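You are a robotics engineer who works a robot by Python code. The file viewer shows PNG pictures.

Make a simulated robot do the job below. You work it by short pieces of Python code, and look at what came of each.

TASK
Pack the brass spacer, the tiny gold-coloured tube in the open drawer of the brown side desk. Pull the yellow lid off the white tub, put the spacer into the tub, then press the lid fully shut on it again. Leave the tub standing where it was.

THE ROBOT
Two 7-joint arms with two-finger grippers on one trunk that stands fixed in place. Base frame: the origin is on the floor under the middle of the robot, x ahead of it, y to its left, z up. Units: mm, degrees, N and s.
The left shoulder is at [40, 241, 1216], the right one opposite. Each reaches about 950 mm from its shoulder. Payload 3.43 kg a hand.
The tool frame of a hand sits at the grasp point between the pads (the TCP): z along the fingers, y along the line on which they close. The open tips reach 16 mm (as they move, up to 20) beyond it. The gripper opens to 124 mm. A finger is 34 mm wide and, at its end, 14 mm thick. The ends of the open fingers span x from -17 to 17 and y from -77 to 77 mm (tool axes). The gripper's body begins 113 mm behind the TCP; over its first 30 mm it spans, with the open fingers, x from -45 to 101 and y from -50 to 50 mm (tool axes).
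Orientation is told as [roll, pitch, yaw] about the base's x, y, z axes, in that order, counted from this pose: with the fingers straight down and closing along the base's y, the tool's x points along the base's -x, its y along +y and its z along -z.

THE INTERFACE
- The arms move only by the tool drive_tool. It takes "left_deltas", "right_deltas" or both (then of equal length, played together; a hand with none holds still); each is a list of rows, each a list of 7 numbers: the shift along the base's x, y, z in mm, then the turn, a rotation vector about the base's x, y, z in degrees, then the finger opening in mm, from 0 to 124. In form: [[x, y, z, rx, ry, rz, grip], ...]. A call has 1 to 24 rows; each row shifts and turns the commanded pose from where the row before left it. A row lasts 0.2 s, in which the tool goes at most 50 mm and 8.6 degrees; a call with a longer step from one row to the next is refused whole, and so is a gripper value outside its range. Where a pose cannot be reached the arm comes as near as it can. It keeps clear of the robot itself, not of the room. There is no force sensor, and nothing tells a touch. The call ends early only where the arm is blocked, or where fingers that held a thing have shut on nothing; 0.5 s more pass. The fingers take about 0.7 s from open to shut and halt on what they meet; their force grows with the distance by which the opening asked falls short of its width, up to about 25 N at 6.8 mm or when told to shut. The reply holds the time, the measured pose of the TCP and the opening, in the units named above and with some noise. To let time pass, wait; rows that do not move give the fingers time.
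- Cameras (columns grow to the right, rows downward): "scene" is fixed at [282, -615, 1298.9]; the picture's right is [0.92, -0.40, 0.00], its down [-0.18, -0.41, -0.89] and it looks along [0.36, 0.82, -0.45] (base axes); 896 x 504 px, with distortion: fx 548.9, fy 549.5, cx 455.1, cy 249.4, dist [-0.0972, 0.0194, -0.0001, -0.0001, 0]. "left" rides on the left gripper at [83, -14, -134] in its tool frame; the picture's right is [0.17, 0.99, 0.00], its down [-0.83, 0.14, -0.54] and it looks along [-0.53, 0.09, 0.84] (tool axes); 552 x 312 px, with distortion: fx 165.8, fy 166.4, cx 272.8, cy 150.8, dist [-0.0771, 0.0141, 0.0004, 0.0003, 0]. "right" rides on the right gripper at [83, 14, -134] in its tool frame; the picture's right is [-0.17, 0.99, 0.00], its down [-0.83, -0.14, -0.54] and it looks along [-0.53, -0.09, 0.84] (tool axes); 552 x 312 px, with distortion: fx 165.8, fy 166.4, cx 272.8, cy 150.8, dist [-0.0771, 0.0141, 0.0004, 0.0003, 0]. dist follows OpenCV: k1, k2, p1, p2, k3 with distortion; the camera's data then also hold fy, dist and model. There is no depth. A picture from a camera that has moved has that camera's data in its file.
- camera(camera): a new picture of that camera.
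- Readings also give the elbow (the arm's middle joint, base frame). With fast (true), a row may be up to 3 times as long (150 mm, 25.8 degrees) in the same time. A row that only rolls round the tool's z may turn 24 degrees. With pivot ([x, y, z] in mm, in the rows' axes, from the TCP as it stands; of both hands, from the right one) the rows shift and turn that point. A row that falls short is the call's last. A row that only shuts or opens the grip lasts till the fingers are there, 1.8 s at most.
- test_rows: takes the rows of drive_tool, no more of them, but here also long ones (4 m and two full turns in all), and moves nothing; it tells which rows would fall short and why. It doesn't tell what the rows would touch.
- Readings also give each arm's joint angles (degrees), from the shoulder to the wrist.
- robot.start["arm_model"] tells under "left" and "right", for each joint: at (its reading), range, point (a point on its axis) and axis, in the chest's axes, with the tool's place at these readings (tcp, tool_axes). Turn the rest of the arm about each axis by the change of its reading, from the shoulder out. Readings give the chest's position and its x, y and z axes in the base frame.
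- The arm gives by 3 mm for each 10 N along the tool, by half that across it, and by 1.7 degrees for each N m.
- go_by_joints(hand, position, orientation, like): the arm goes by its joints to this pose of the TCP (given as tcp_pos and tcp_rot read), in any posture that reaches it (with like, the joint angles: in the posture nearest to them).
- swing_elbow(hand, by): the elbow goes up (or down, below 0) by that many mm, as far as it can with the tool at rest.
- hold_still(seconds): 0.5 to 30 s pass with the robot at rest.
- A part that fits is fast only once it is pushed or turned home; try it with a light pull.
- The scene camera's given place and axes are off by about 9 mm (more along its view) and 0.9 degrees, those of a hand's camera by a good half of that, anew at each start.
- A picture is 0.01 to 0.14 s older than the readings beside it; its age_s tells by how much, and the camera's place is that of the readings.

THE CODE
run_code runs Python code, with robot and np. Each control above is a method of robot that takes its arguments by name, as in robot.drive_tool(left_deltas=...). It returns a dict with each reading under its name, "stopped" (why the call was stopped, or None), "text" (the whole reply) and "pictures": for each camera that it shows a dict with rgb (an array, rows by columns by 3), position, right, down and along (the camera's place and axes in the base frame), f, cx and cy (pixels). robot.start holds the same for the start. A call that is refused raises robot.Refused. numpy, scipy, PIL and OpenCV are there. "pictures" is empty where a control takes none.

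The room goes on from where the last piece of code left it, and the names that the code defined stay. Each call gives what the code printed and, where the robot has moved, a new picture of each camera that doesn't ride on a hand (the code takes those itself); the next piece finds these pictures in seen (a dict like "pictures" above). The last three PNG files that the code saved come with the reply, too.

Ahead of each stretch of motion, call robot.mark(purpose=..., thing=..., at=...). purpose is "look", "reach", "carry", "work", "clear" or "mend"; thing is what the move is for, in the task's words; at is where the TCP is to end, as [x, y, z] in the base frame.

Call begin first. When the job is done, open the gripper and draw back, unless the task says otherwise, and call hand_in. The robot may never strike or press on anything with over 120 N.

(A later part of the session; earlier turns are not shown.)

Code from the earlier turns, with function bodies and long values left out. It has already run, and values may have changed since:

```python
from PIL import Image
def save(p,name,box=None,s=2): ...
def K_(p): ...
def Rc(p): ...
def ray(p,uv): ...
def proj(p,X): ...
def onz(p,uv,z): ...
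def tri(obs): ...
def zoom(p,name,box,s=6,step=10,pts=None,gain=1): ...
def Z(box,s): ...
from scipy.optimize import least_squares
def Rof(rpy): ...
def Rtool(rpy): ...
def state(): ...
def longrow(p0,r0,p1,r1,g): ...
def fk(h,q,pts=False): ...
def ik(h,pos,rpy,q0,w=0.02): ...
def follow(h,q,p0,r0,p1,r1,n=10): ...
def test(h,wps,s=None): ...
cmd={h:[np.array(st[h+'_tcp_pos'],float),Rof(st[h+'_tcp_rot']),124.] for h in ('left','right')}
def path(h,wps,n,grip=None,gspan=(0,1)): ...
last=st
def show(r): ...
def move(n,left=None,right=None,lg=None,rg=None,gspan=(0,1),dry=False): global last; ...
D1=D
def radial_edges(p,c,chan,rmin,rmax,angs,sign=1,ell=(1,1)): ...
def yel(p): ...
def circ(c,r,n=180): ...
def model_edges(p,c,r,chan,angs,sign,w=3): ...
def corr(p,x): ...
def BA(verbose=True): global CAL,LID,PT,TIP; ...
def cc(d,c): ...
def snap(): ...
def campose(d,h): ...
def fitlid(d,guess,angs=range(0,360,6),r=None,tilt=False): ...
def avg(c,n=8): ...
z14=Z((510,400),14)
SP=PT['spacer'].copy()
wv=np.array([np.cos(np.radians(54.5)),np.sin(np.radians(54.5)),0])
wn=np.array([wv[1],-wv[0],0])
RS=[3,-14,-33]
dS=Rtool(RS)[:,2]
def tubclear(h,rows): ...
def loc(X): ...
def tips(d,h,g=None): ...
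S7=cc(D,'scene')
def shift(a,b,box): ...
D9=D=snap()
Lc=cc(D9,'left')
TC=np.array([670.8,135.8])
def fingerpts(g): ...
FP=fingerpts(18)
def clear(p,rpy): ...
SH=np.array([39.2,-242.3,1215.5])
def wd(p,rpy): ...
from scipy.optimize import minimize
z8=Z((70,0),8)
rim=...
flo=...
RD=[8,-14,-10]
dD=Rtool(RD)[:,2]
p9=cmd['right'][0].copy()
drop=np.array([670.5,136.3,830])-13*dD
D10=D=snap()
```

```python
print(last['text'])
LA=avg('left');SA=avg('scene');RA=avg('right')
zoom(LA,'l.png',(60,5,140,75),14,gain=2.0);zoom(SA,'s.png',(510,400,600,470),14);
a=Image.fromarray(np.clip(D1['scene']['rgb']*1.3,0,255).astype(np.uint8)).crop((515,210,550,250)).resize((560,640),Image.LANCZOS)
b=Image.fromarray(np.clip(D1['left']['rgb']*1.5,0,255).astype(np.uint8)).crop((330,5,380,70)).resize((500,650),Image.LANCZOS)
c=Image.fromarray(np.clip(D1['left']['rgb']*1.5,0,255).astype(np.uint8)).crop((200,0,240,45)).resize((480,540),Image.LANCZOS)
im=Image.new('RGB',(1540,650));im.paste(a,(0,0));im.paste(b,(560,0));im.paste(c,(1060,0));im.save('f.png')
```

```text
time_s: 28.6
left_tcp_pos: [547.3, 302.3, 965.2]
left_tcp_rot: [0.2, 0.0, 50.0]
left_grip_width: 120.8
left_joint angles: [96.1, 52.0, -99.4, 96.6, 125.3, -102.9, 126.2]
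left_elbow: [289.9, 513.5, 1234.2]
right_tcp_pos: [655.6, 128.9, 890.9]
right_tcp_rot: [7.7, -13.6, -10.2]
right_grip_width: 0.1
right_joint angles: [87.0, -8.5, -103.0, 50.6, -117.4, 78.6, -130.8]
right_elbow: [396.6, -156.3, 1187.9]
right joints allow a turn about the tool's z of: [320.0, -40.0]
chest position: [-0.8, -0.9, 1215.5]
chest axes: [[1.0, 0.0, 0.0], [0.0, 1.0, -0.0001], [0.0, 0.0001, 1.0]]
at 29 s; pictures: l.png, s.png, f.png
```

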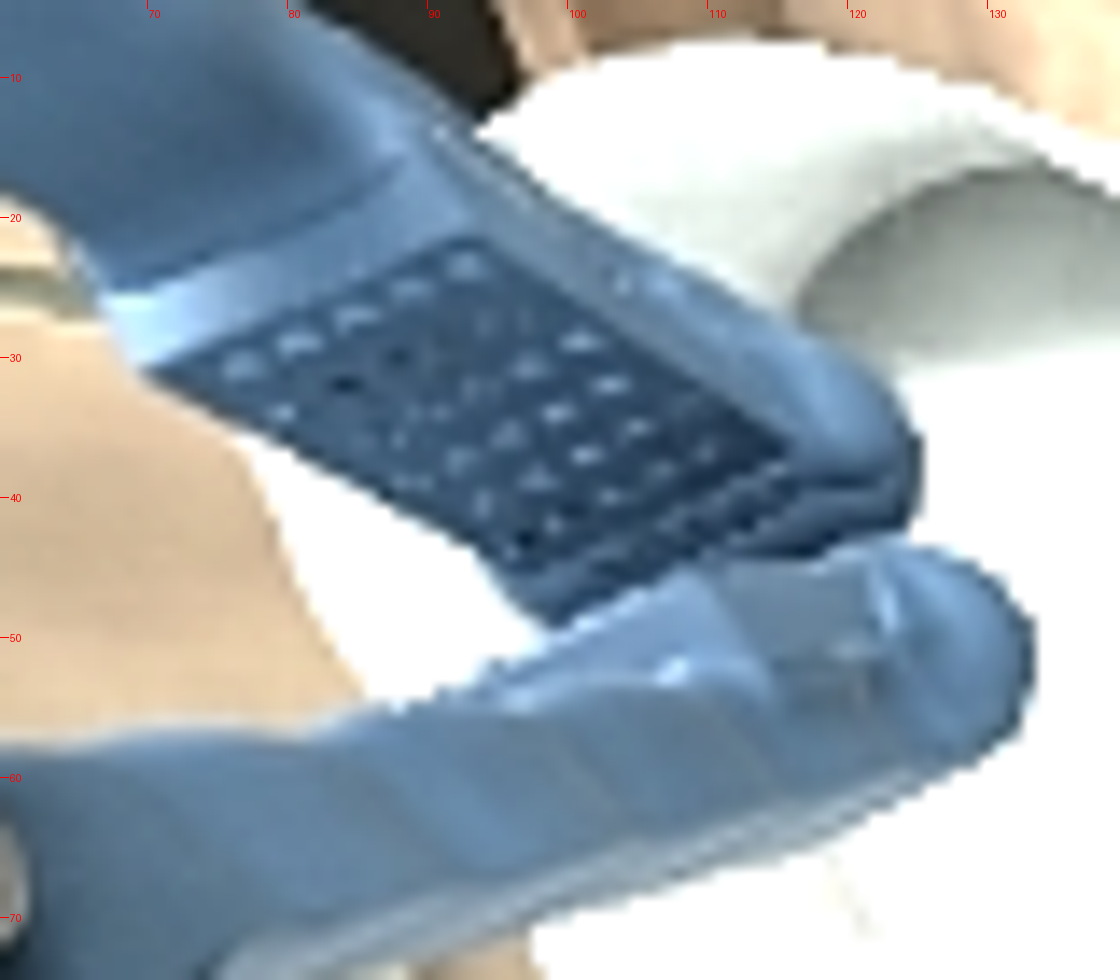

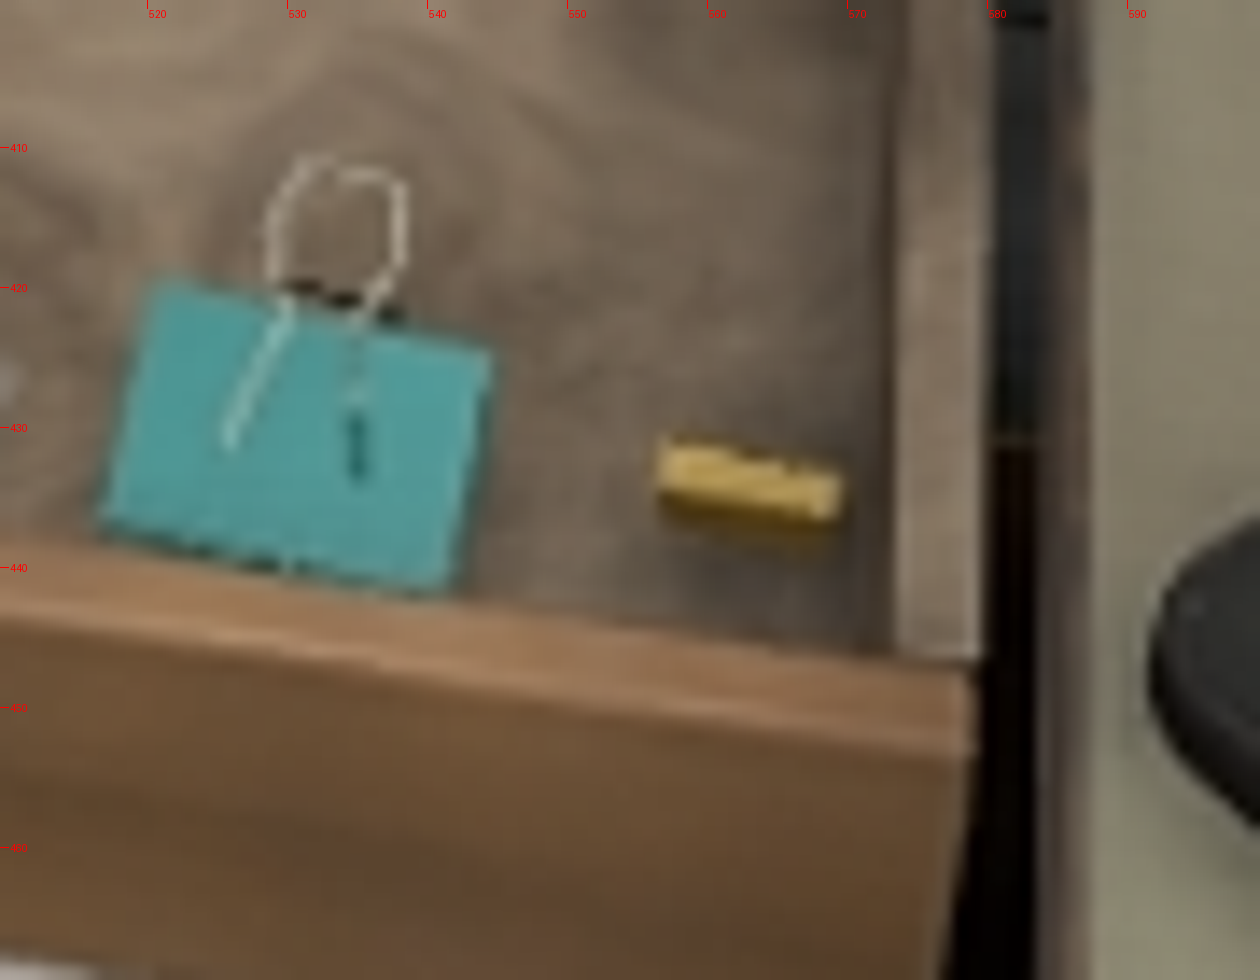

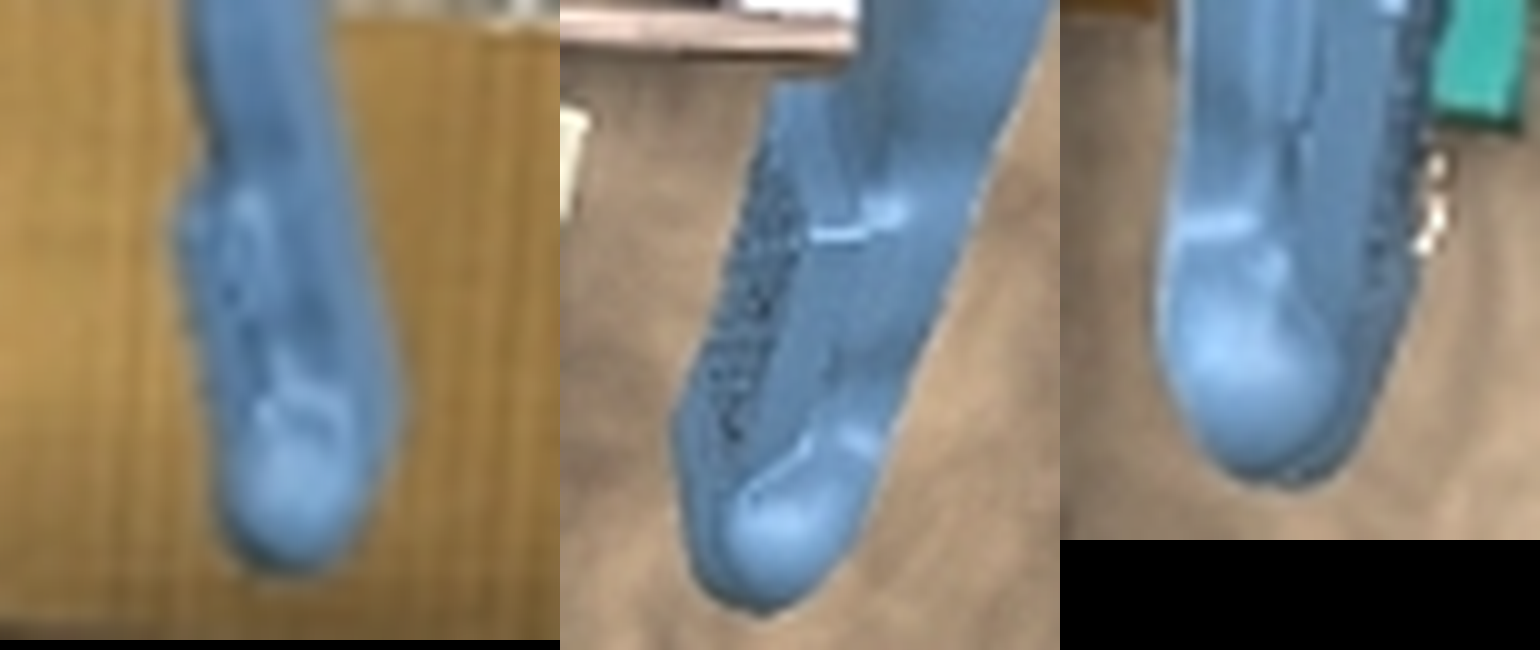

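```python
Sc=corr(SA,CAL['scene'])
e=[onz(Sc,z14(*u),638) for u in [(655,478),(839,511)]];print([loc(x) for x in e],np.degrees(np.arctan2(*(e[1]-e[0])[1::-1])))
c,sd,_=fitlid(D10,campose(D10,'left'));print('lid in hand',c-campose(D10,'left'),sd)
sv=np.mean([loc(x)[1] for x in e])-0.5
RS2=[0,-20,-35];Rt2=Rtool(RS2);dS2=Rt2[:,2]
OFF=np.array([1.0,1.7,0])   # command minus reading near the drawer
def tcp_for(low_wn,v,z):
    p=SP+low_wn*wn+v*wv-Rt2@[10.5,0,8];p[2]=z;return p+OFF
g1=tcp_for(-12.5,sv,650.5);print(g1,wd(g1-OFF,RS2))
wps=[([657,45,895],[6,-15,-18]),([652,-40,830],[2,-19,-31]),(tcp_for(-22,sv,715),RS2),(tcp_for(-14.5,sv,669),RS2)]
move(18,right=wps+[(g1,RS2)],rg=20,gspan=(.2,.6),dry=True)
```

```text
[[-9.4, 5.5, 638.0], [12.1, 4.4, 638.0]] -38.387494564618265
lid in hand [0.93828667 0.43861055 1.69550559] 0.10267895887474619
[696.93517887 -84.36389851 650.5       ] 706.8716682934331
TEST right hand would fall short: row 18 (row 18: the arm is stretched; short by 8.0 mm and 0.0 degrees; no clear posture reaches the last pose from here; it does with the tool turned by [23.0, -16.0, 10.0] degrees about the base axes) {'right_deltas': (np.float64(31.0), np.float64(4.0))}
at 29 s; pictures: scene
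```

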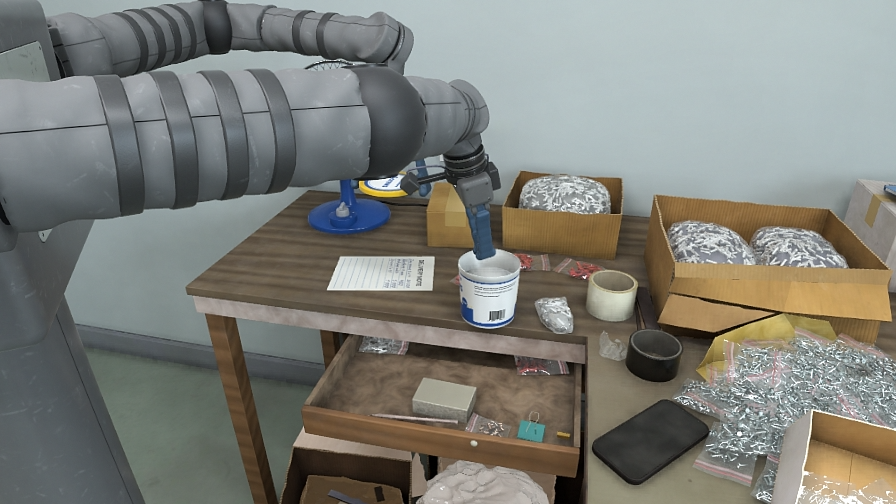

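```python
def plan(rpy,v,g=18,far=7.5):
    Rt=Rtool(rpy);zt=10.7
    lowm=Rt@[10.5,0,8];farm=max((Rt@[-10.5,s*(g/2+7.5),8])@wn for s in(-1,1))
    low=far-(farm-lowm@wn)
    z=639.2-min((Rt@[10.5,s*12,9.7])[2] for s in(-1,1))
    p=SP+low*wn+v*wv-lowm;p[2]=z
    return p,low
for yaw in(-35,-31,-27):
  for roll in(0,3,5):
    print(yaw,roll,[(pit,round(float(wd(plan([roll,pit,yaw],sv)[0],[roll,pit,yaw])),1),round(float(plan([roll,pit,yaw],sv)[1]),1)) for pit in(-14,-18,-22,-26,-30)])
```

```text
-35 0 [(-14, 716.4, -13.0), (-18, 709.4, -12.6), (-22, 703.5, -12.1), (-26, 698.8, -11.5), (-30, 695.3, -10.8)]
-35 3 [(-14, 706.9, -13.2), (-18, 699.8, -12.9), (-22, 693.8, -12.4), (-26, 689.0, -11.9), (-30, 685.5, -11.3)]
-35 5 [(-14, 700.9, -13.4), (-18, 693.7, -13.1), (-22, 687.7, -12.7), (-26, 682.9, -12.1), (-30, 679.3, -11.5)]
-31 0 [(-14, 713.4, -14.1), (-18, 705.5, -13.7), (-22, 698.8, -13.2), (-26, 693.3, -12.6), (-30, 689.0, -11.9)]
-31 3 [(-14, 704.5, -14.3), (-18, 696.5, -14.0), (-22, 689.7, -13.5), (-26, 684.1, -13.0), (-30, 679.8, -12.4)]
-31 5 [(-14, 698.9, -14.4), (-18, 690.8, -14.1), (-22, 684.0, -13.7), (-26, 678.3, -13.2), (-30, 674.0, -12.6)]
-27 0 [(-14, 710.6, -15.1), (-18, 701.9, -14.7), (-22, 694.4, -14.2), (-26, 688.1, -13.6), (-30, 683.1, -12.9)]
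-27 3 [(-14, 702.3, -15.3), (-18, 693.5, -15.0), (-22, 685.9, -14.5), (-26, 679.5, -14.0), (-30, 674.4, -13.3)]
-27 5 [(-14, 697.1, -15.4), (-18, 688.3, -15.1), (-22, 680.6, -14.7), (-26, 674.2, -14.2), (-30, 669.1, -13.6)]
at 29 s; pictures: none, as the robot has not moved
```

```python
RS2=[2,-23,-34.5];Rt2=Rtool(RS2);dS2=Rt2[:,2]
g1r,low1=plan(RS2,sv);print(g1r,low1,wd(g1r,RS2))
g1=g1r+OFF
wps=[([657,45,895],[6,-16,-18]),([652,-40,830],[3,-21,-31]),(g1-10*wn+[0,0,62],RS2),(g1-2.5*wn+[0,0,16],RS2)]
move(18,right=wps+[(g1-[0,0,3],RS2)],rg=20,gspan=(.2,.6),dry=True)
robot.mark(purpose='mend',thing='brass spacer',at=[float(x) for x in g1r.round()])
move(18,right=wps,rg=19,gspan=(.2,.4))
D11=D=snap();R6=cc(D,'right');S6=cc(D,'scene')
print(campose(D,'right'),[loc(x) for x in tips(D,'right')])
zoom(D['right'],'r.png',(230,100,320,190),12,gain=1.8,pts=np.r_[proj(R6,tips(D,'right')),proj(R6,[SP+sv*wv+k*wn for k in(-9.4,1.3,12)])]);zoom(D['scene'],'s.png',(520,390,590,460),15,gain=1.5,pts=proj(S6,tips(D,'right')))
```

```text
[695.45681154 -86.00177865 652.61163656] -12.340412071165353 695.0761169428306
TEST every row is in reach {'right_deltas': (np.float64(31.0), np.float64(4.0))}
t 32.7 stopped None
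left [547.3, 302.2, 965.3] [0.2, 0.0, 50.0] 120.8 [96.1, 52.0, -99.3, 96.6, 125.3, -102.9, 126.2] cmd [548.3 302.  966. ]
right [693.0, -85.5, 667.9] [2.1, -23.1, -34.6] 18.2 [67.0, -1.8, -112.1, 35.0, -130.8, 63.2, -107.5] cmd [694.4 -82.9 668.6]
[692.79778633 -85.27408397 668.01880019] [[-14.1, -13.1, 655.9], [5.2, -12.8, 664.1], [-15.1, 20.0, 657.0], [4.2, 20.3, 665.2]]
at 33 s; pictures: scene, r.png, s.png
```

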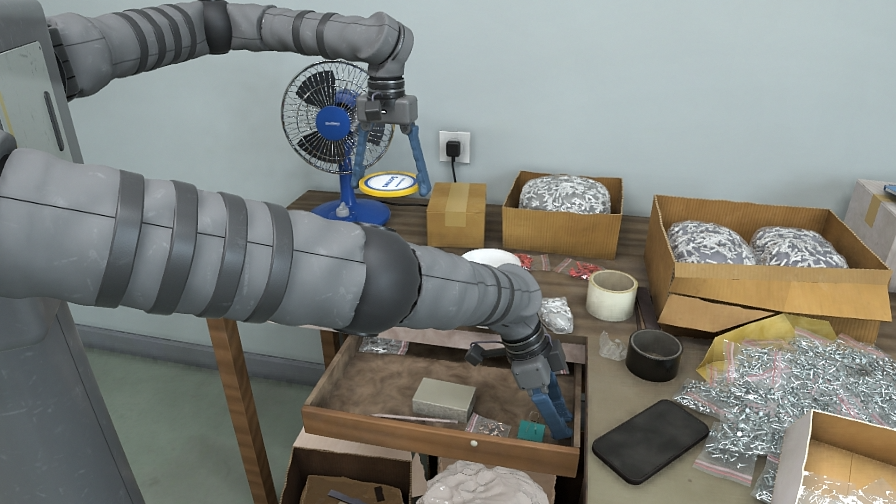

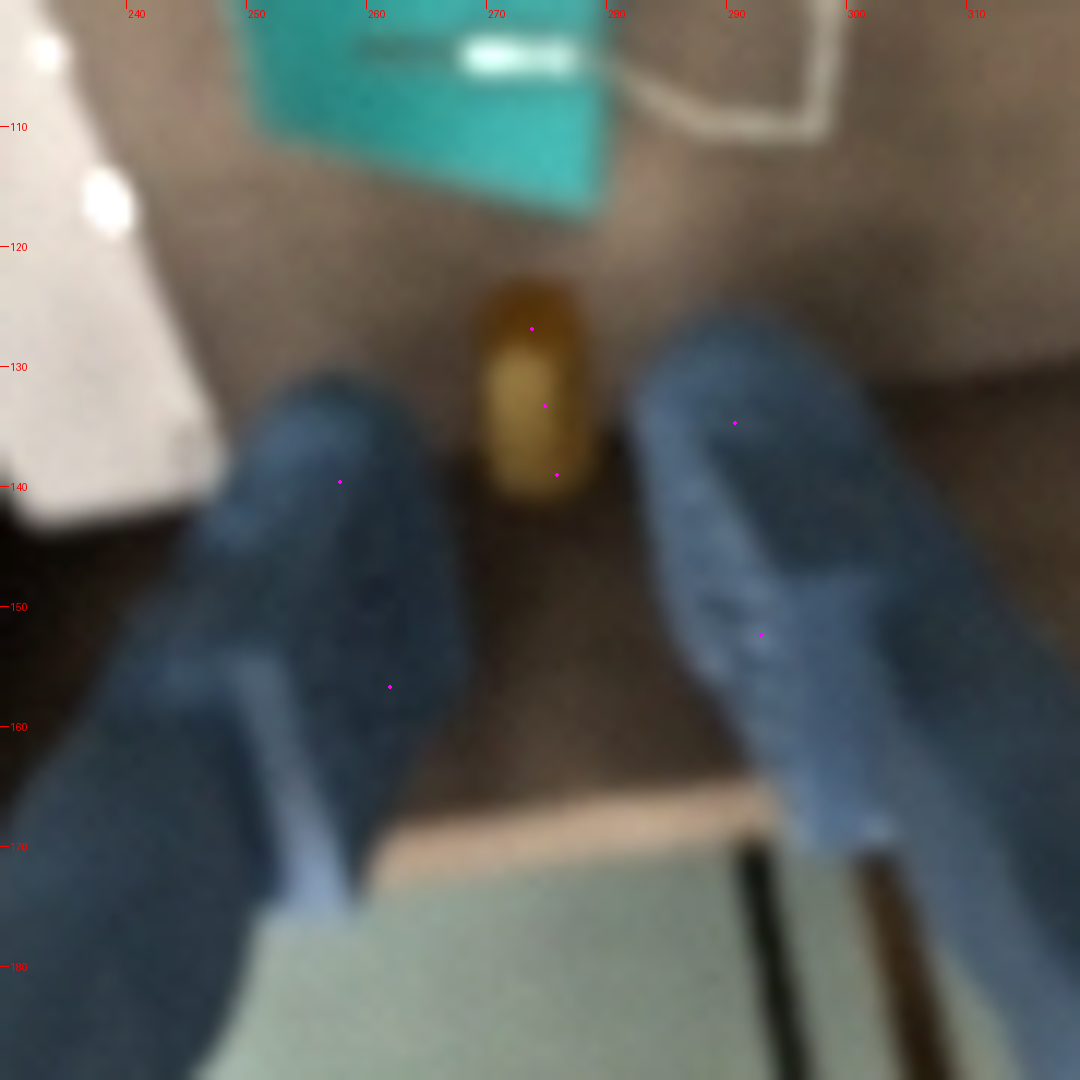

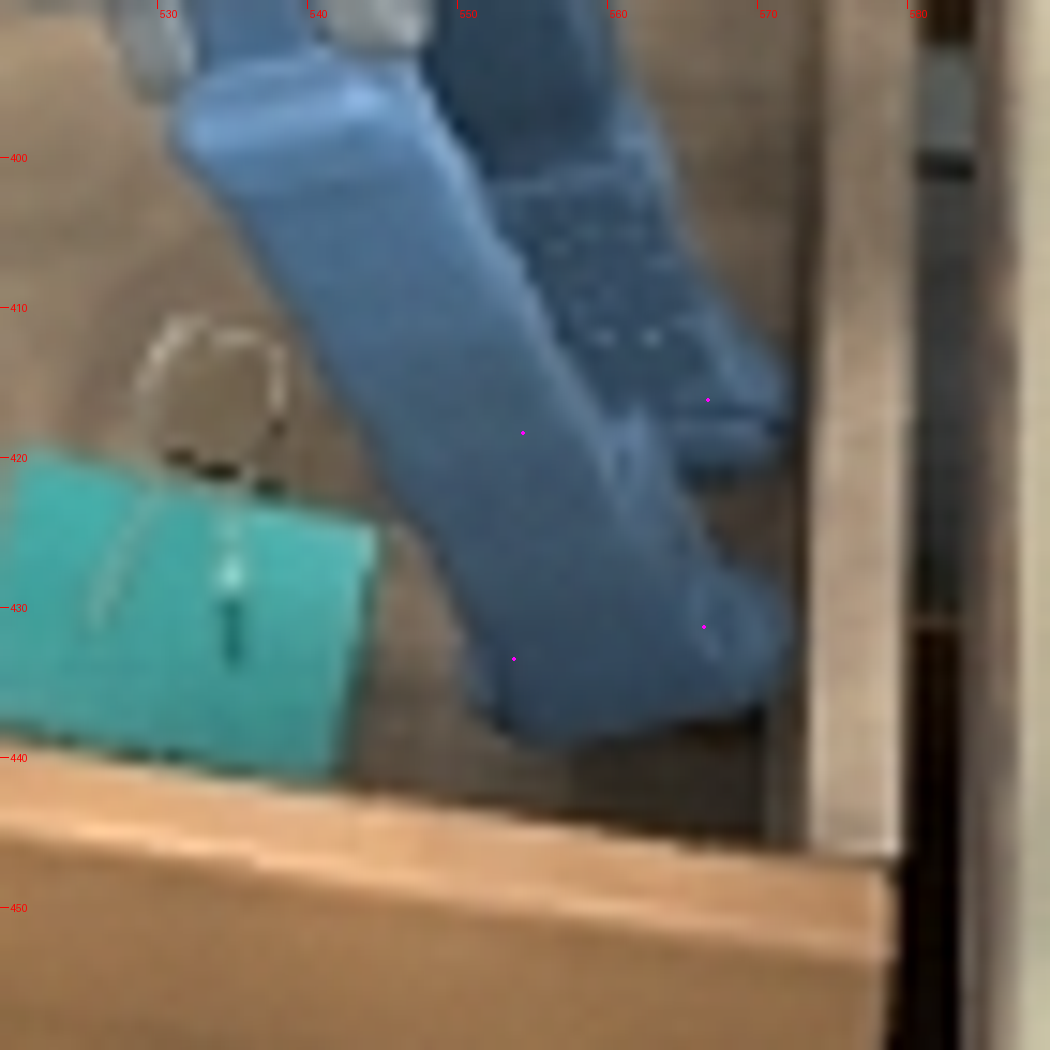

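```python
p11=cmd['right'][0].copy()
g1=p11-0.6*wn+0.3*wv+[0,0,-18.8]
move(5,right=[(g1,None)])
D12a=snap()
move(3,rg=6)
D12=D=snap()
for d in (D11,D12a,D12): print(campose(d,'right'),shift(D11['scene'],d['scene'],(517,352,545,384)),proj(S7,campose(d,'right')-130*dS2)[0]-proj(S7,campose(D11,'right')-130*dS2)[0])
zoom(D12a['right'],'r0.png',(230,100,320,190),10,gain=1.8);zoom(D['right'],'r.png',(230,100,320,190),10,gain=1.8);zoom(D['scene'],'s.png',(520,390,590,460),15,gain=1.5)
```

```text
t 34.0 stopped None
left [546.9, 302.2, 965.5] [0.2, 0.0, 50.0] 120.8 [96.1, 52.0, -99.3, 96.6, 125.3, -102.9, 126.2] cmd [548.3 302.  966. ]
right [694.2, -85.0, 653.3] [1.8, -23.1, -34.3] 18.2 [64.4, -4.9, -111.3, 27.6, -129.5, 61.1, -110.6] cmd [694.1 -82.3 649.8]
t 36.6 stopped None
left [547.0, 302.3, 965.4] [0.2, 0.0, 50.0] 120.8 [96.1, 52.1, -99.3, 96.6, 125.3, -102.9, 126.2] cmd [548.3 302.  966. ]
right [694.4, -85.2, 651.9] [1.9, -23.3, -34.8] 9.4 [64.2, -5.1, -111.5, 27.4, -129.7, 61.0, -110.0] cmd [694.1 -82.3 649.8]
[692.79778633 -85.27408397 668.01880019] (array([0., 0.]), 1.0) [0. 0.]
[693.00676524 -83.9140466  652.06422739] (array([-1.41,  7.89]), 0.981) [-1.0560976   7.79365157]
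[692.79731878 -84.685406   652.79980698] (array([-1.7 ,  8.57]), 0.971) [-0.88651173  7.7416772 ]
at 37 s; pictures: scene, r0.png, r.png, s.png
```

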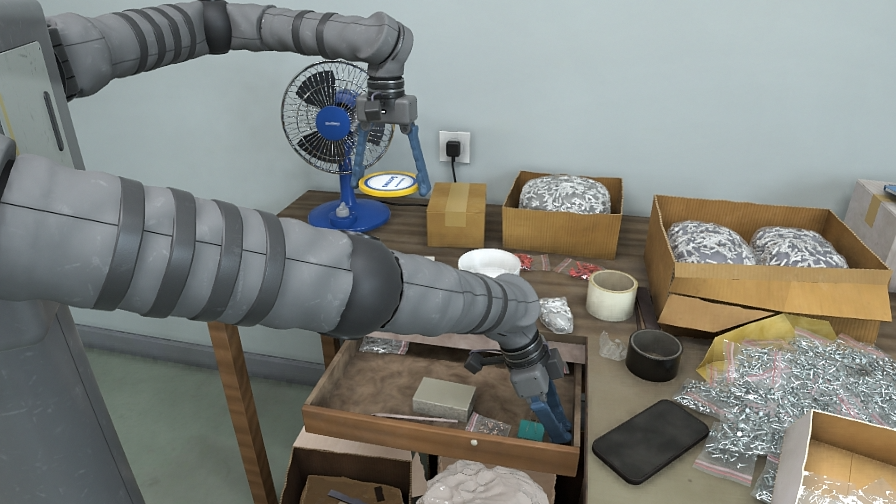

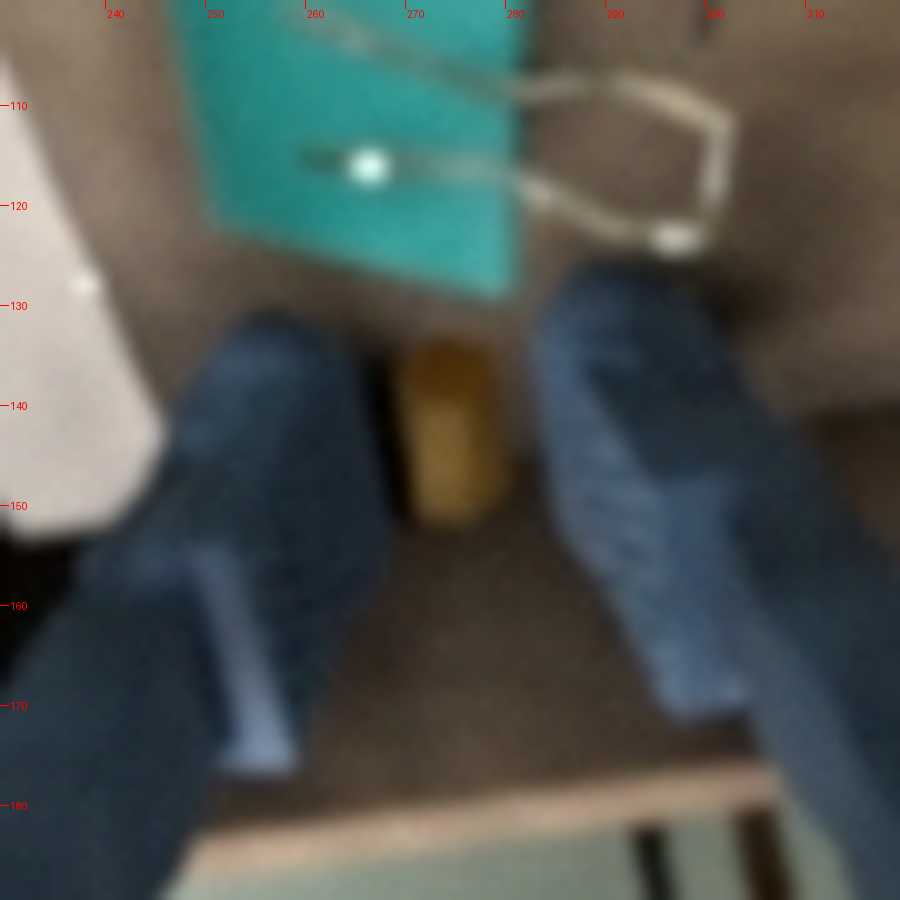

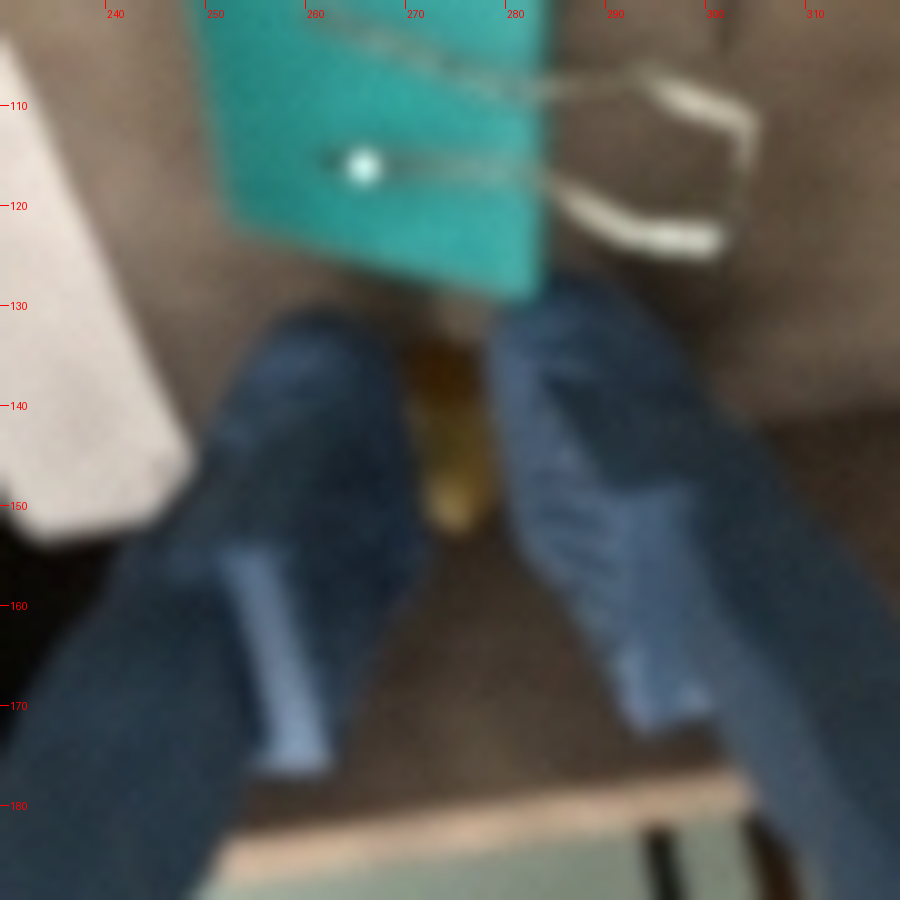

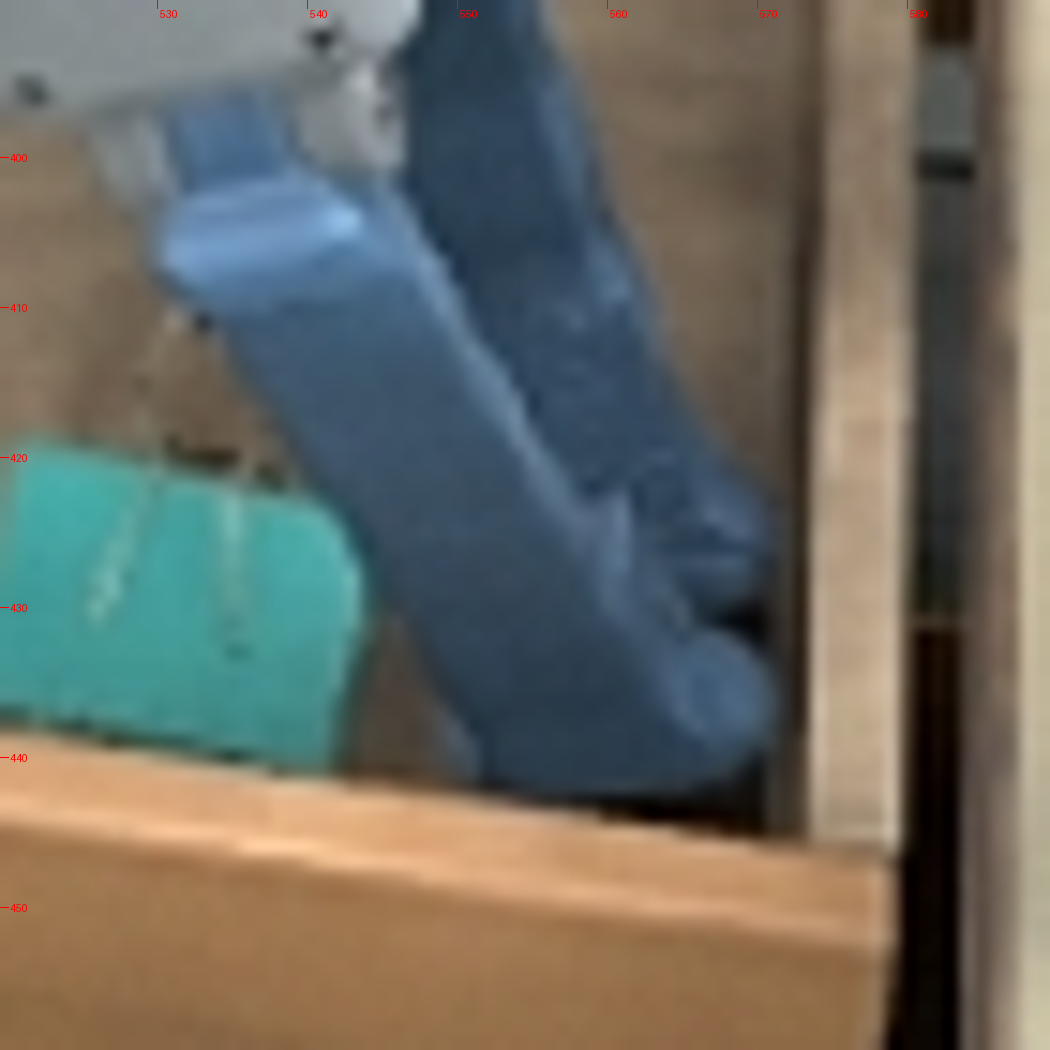

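```python
move(5,right=[(g1-1.5*wn+[0,0,2.2],None),(g1-10*wn+[0,0,2.5],None)])
D13=D=snap()
for d in (D12,D13): print(campose(d,'right'),shift(D11['scene'],d['scene'],(517,352,545,384)))
zoom(D['right'],'r.png',(230,100,320,190),10,gain=1.8);zoom(D['scene'],'s.png',(520,390,590,460),15,gain=1.5)
```

```text
t 38.1 stopped None
left [547.3, 302.2, 965.2] [0.2, 0.0, 50.0] 120.8 [96.0, 52.0, -99.3, 96.6, 125.3, -102.9, 126.2] cmd [548.3 302.  966. ]
right [685.6, -78.1, 653.5] [1.9, -23.2, -34.8] 9.4 [65.2, -3.5, -112.7, 32.9, -131.4, 62.2, -106.0] cmd [686.  -76.5 652.3]
[692.79731878 -84.685406   652.79980698] (array([-1.7 ,  8.57]), 0.971)
[684.76731102 -79.39504825 652.37411937] (array([-8.77,  7.46]), 0.969)
at 38 s; pictures: scene, r.png, s.png
```

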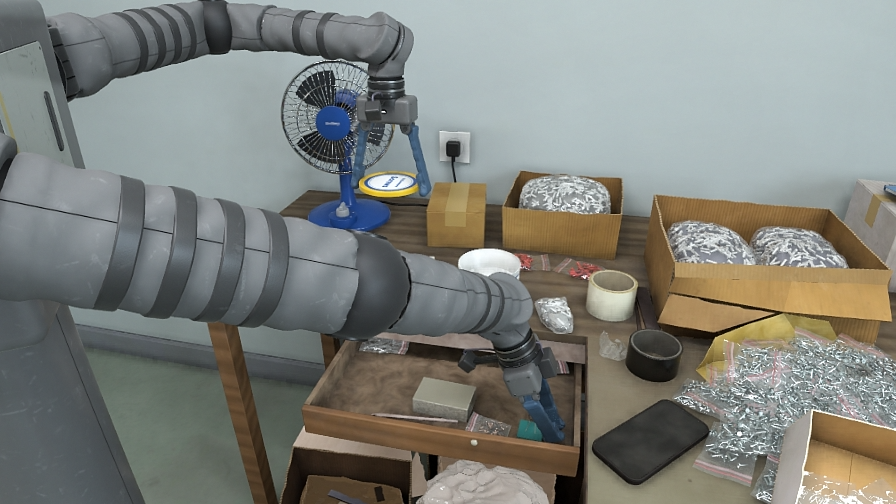

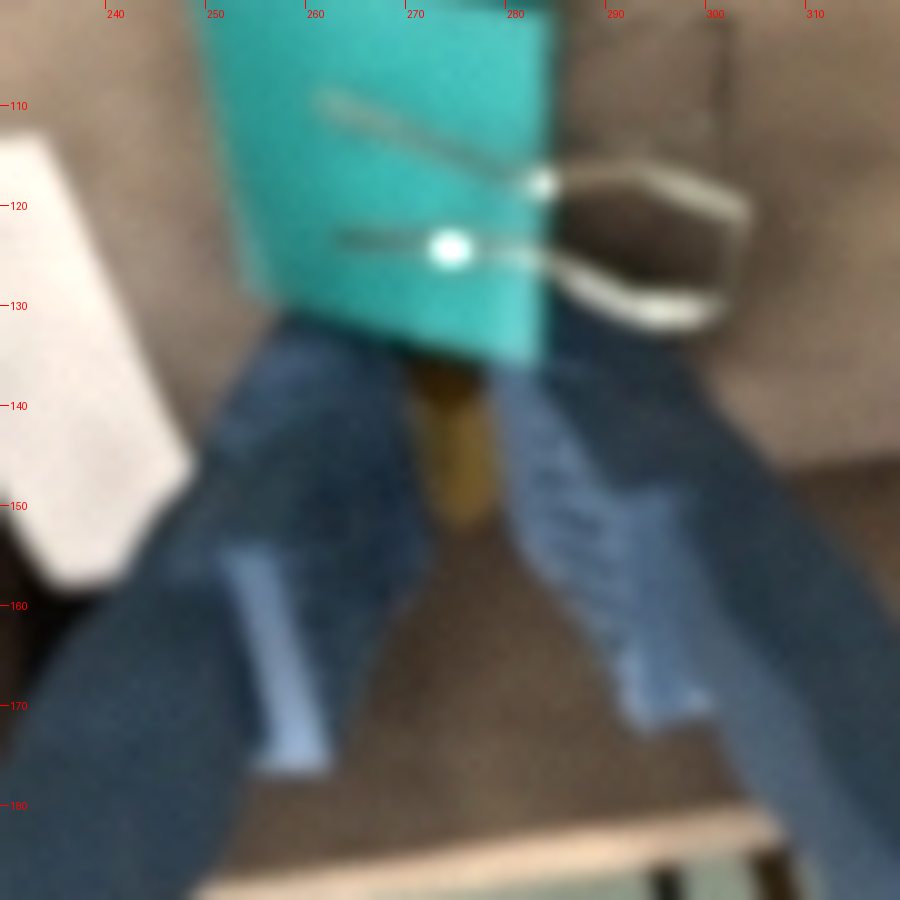

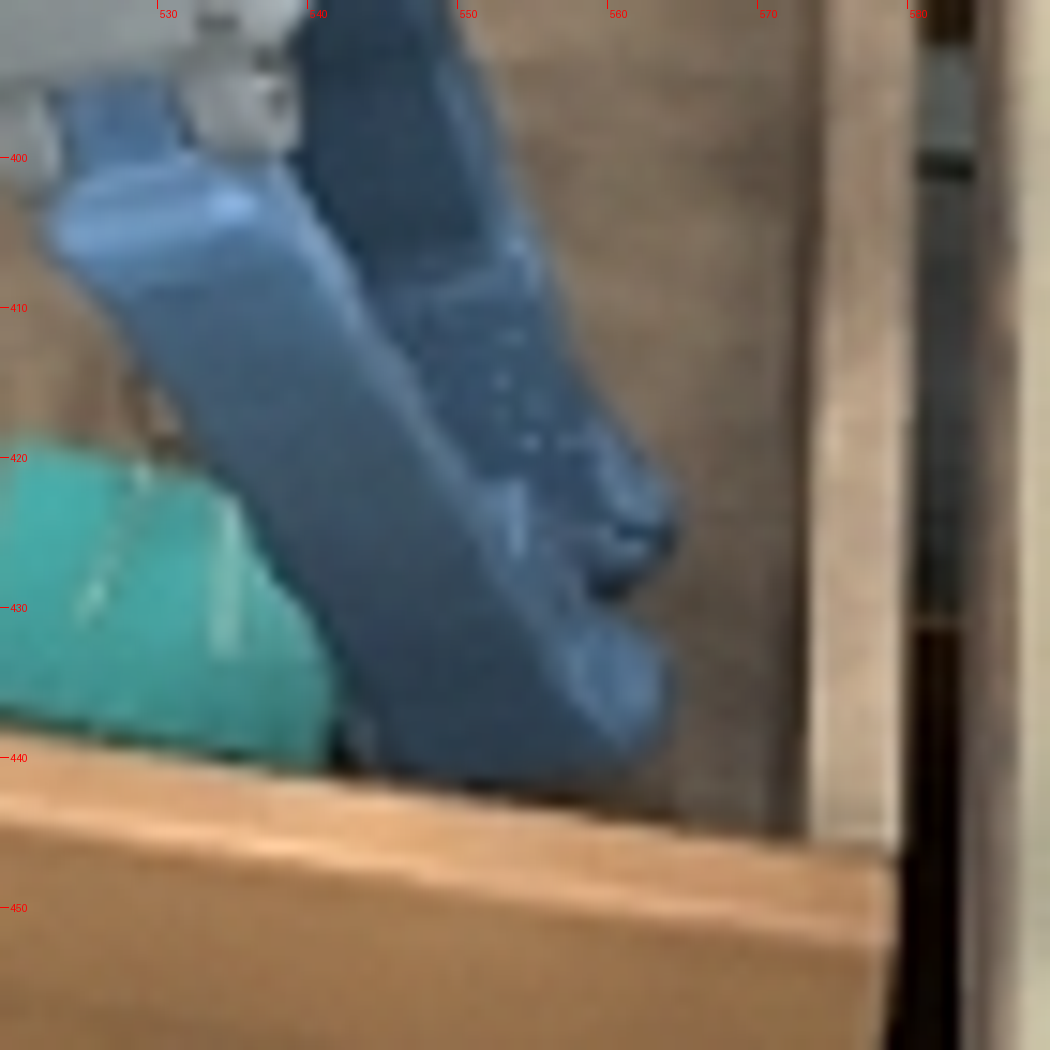

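```python
move(1,rg=16)
move(5,right=[(g1-6*wn+[0,0,4.2],None),(g1-1*wn+[0,0,3.5],None),(g1-0.5*wn+[0,0,0.5],None)])
D14=D=snap()
for d in (D12,D14): print(campose(d,'right'),shift(D11['scene'],d['scene'],(517,352,545,384)))
zoom(D['right'],'r.png',(230,100,320,190),10,gain=1.8);zoom(D['scene'],'s.png',(520,390,590,460),15,gain=1.5)
```

```text
t 38.8 stopped None
left [547.2, 302.3, 965.3] [0.2, 0.0, 50.0] 120.8 [96.1, 52.0, -99.3, 96.6, 125.3, -102.9, 126.2] cmd [548.3 302.  966. ]
right [685.2, -77.7, 653.0] [2.0, -23.2, -34.3] 15.6 [65.4, -3.2, -112.7, 33.5, -131.4, 62.2, -106.2] cmd [686.  -76.5 652.3]
t 40.2 stopped None
left [547.0, 302.4, 965.4] [0.2, 0.0, 50.0] 120.8 [96.1, 52.0, -99.3, 96.6, 125.3, -102.9, 126.2] cmd [548.3 302.  966. ]
right [694.7, -82.3, 652.3] [1.9, -23.2, -34.4] 15.6 [64.5, -4.7, -111.6, 28.5, -129.6, 61.0, -110.0] cmd [693.7 -82.  650.3]
[692.79731878 -84.685406   652.79980698] (array([-1.7 ,  8.57]), 0.971)
[692.3344941  -84.39027514 652.97411937] (array([-1.94,  7.88]), 0.984)
at 40 s; pictures: scene, r.png, s.png
```

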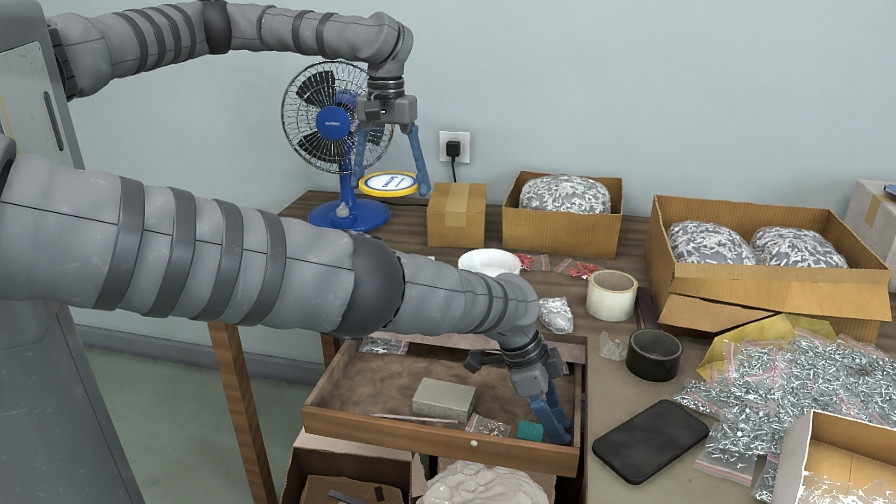

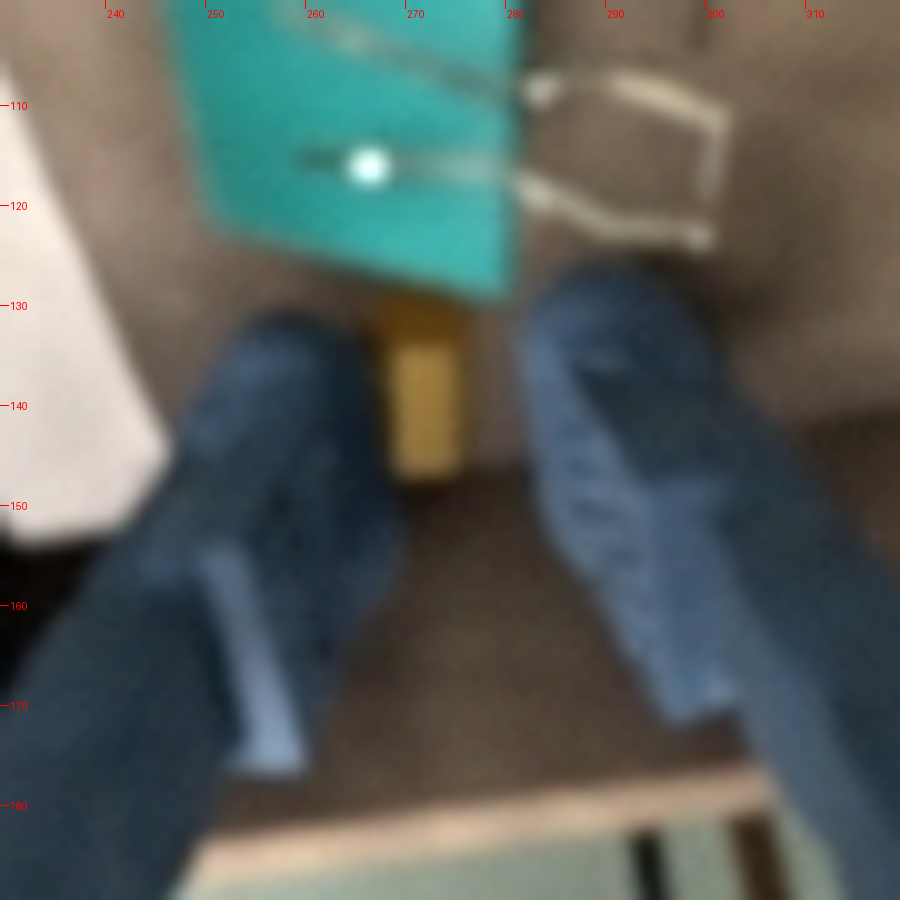

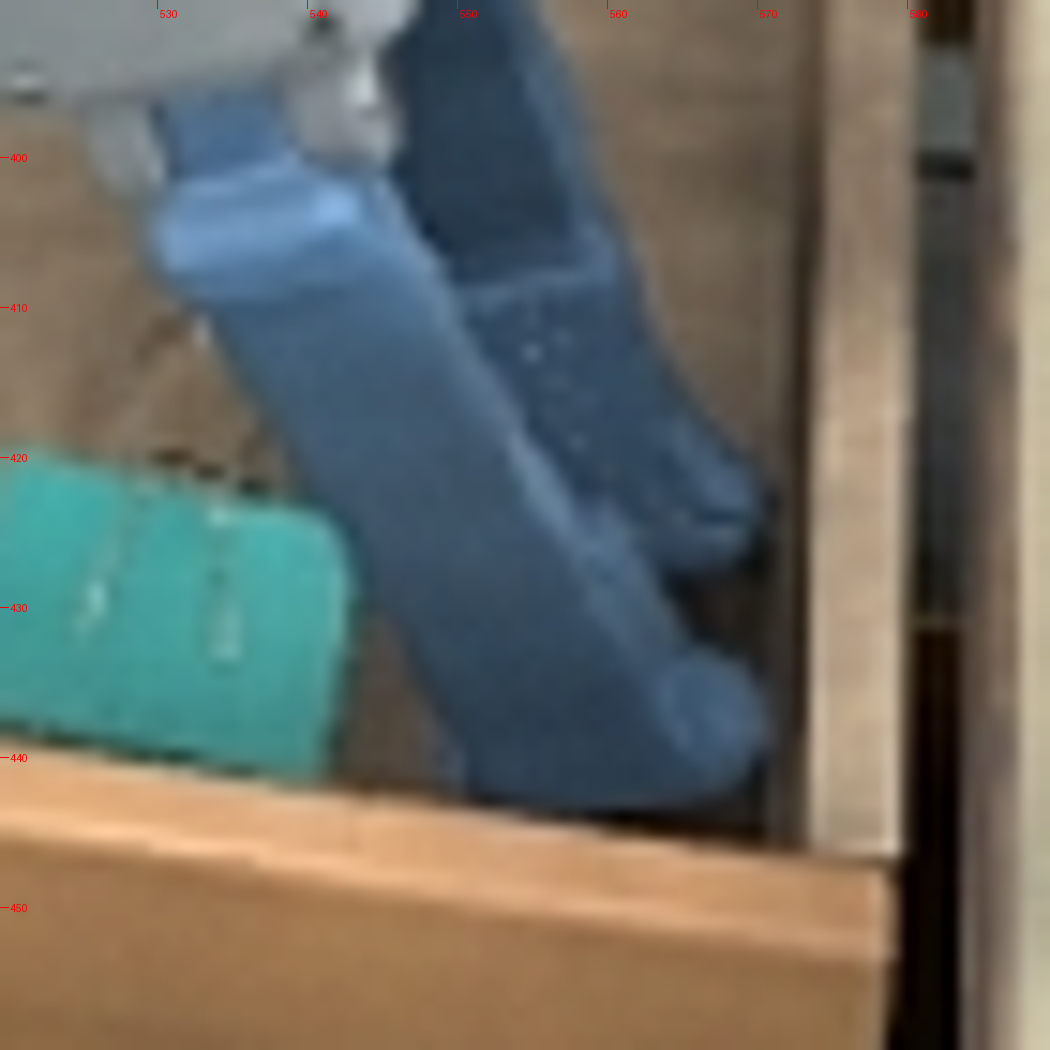

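```python
move(1,rg=5.5)
D15a=snap()
robot.mark(purpose='carry',thing='brass spacer',at=[float(x) for x in drop.round()])
p15=cmd['right'][0].copy()
move(5,right=[(p15-4*wn+[0,0,20],None)])
D15=D=snap()
zoom(D15a['right'],'r0.png',(230,100,320,190),10,gain=1.8);zoom(D['right'],'r.png',(230,100,320,190),10,gain=1.8);zoom(D['scene'],'s.png',(520,390,590,460),15,gain=1.5)
```

```text
t 41.3 stopped None
left [547.0, 302.3, 965.4] [0.2, 0.0, 50.0] 120.8 [96.1, 52.1, -99.3, 96.6, 125.3, -102.9, 126.2] cmd [548.3 302.  966. ]
right [693.2, -83.2, 652.6] [1.7, -23.2, -34.7] 10.9 [64.3, -5.2, -111.5, 27.2, -129.3, 61.2, -110.5] cmd [693.7 -82.  650.3]
t 42.7 stopped None
left [547.3, 302.4, 965.2] [0.2, 0.0, 50.0] 120.8 [96.0, 52.1, -99.3, 96.6, 125.3, -102.9, 126.2] cmd [548.3 302.  966. ]
right [691.1, -81.3, 670.5] [1.8, -23.2, -34.7] 10.5 [67.5, -1.8, -113.0, 36.5, -131.1, 64.0, -106.0] cmd [690.4 -79.6 670.3]
at 43 s; pictures: scene, r0.png, r.png, s.png
```

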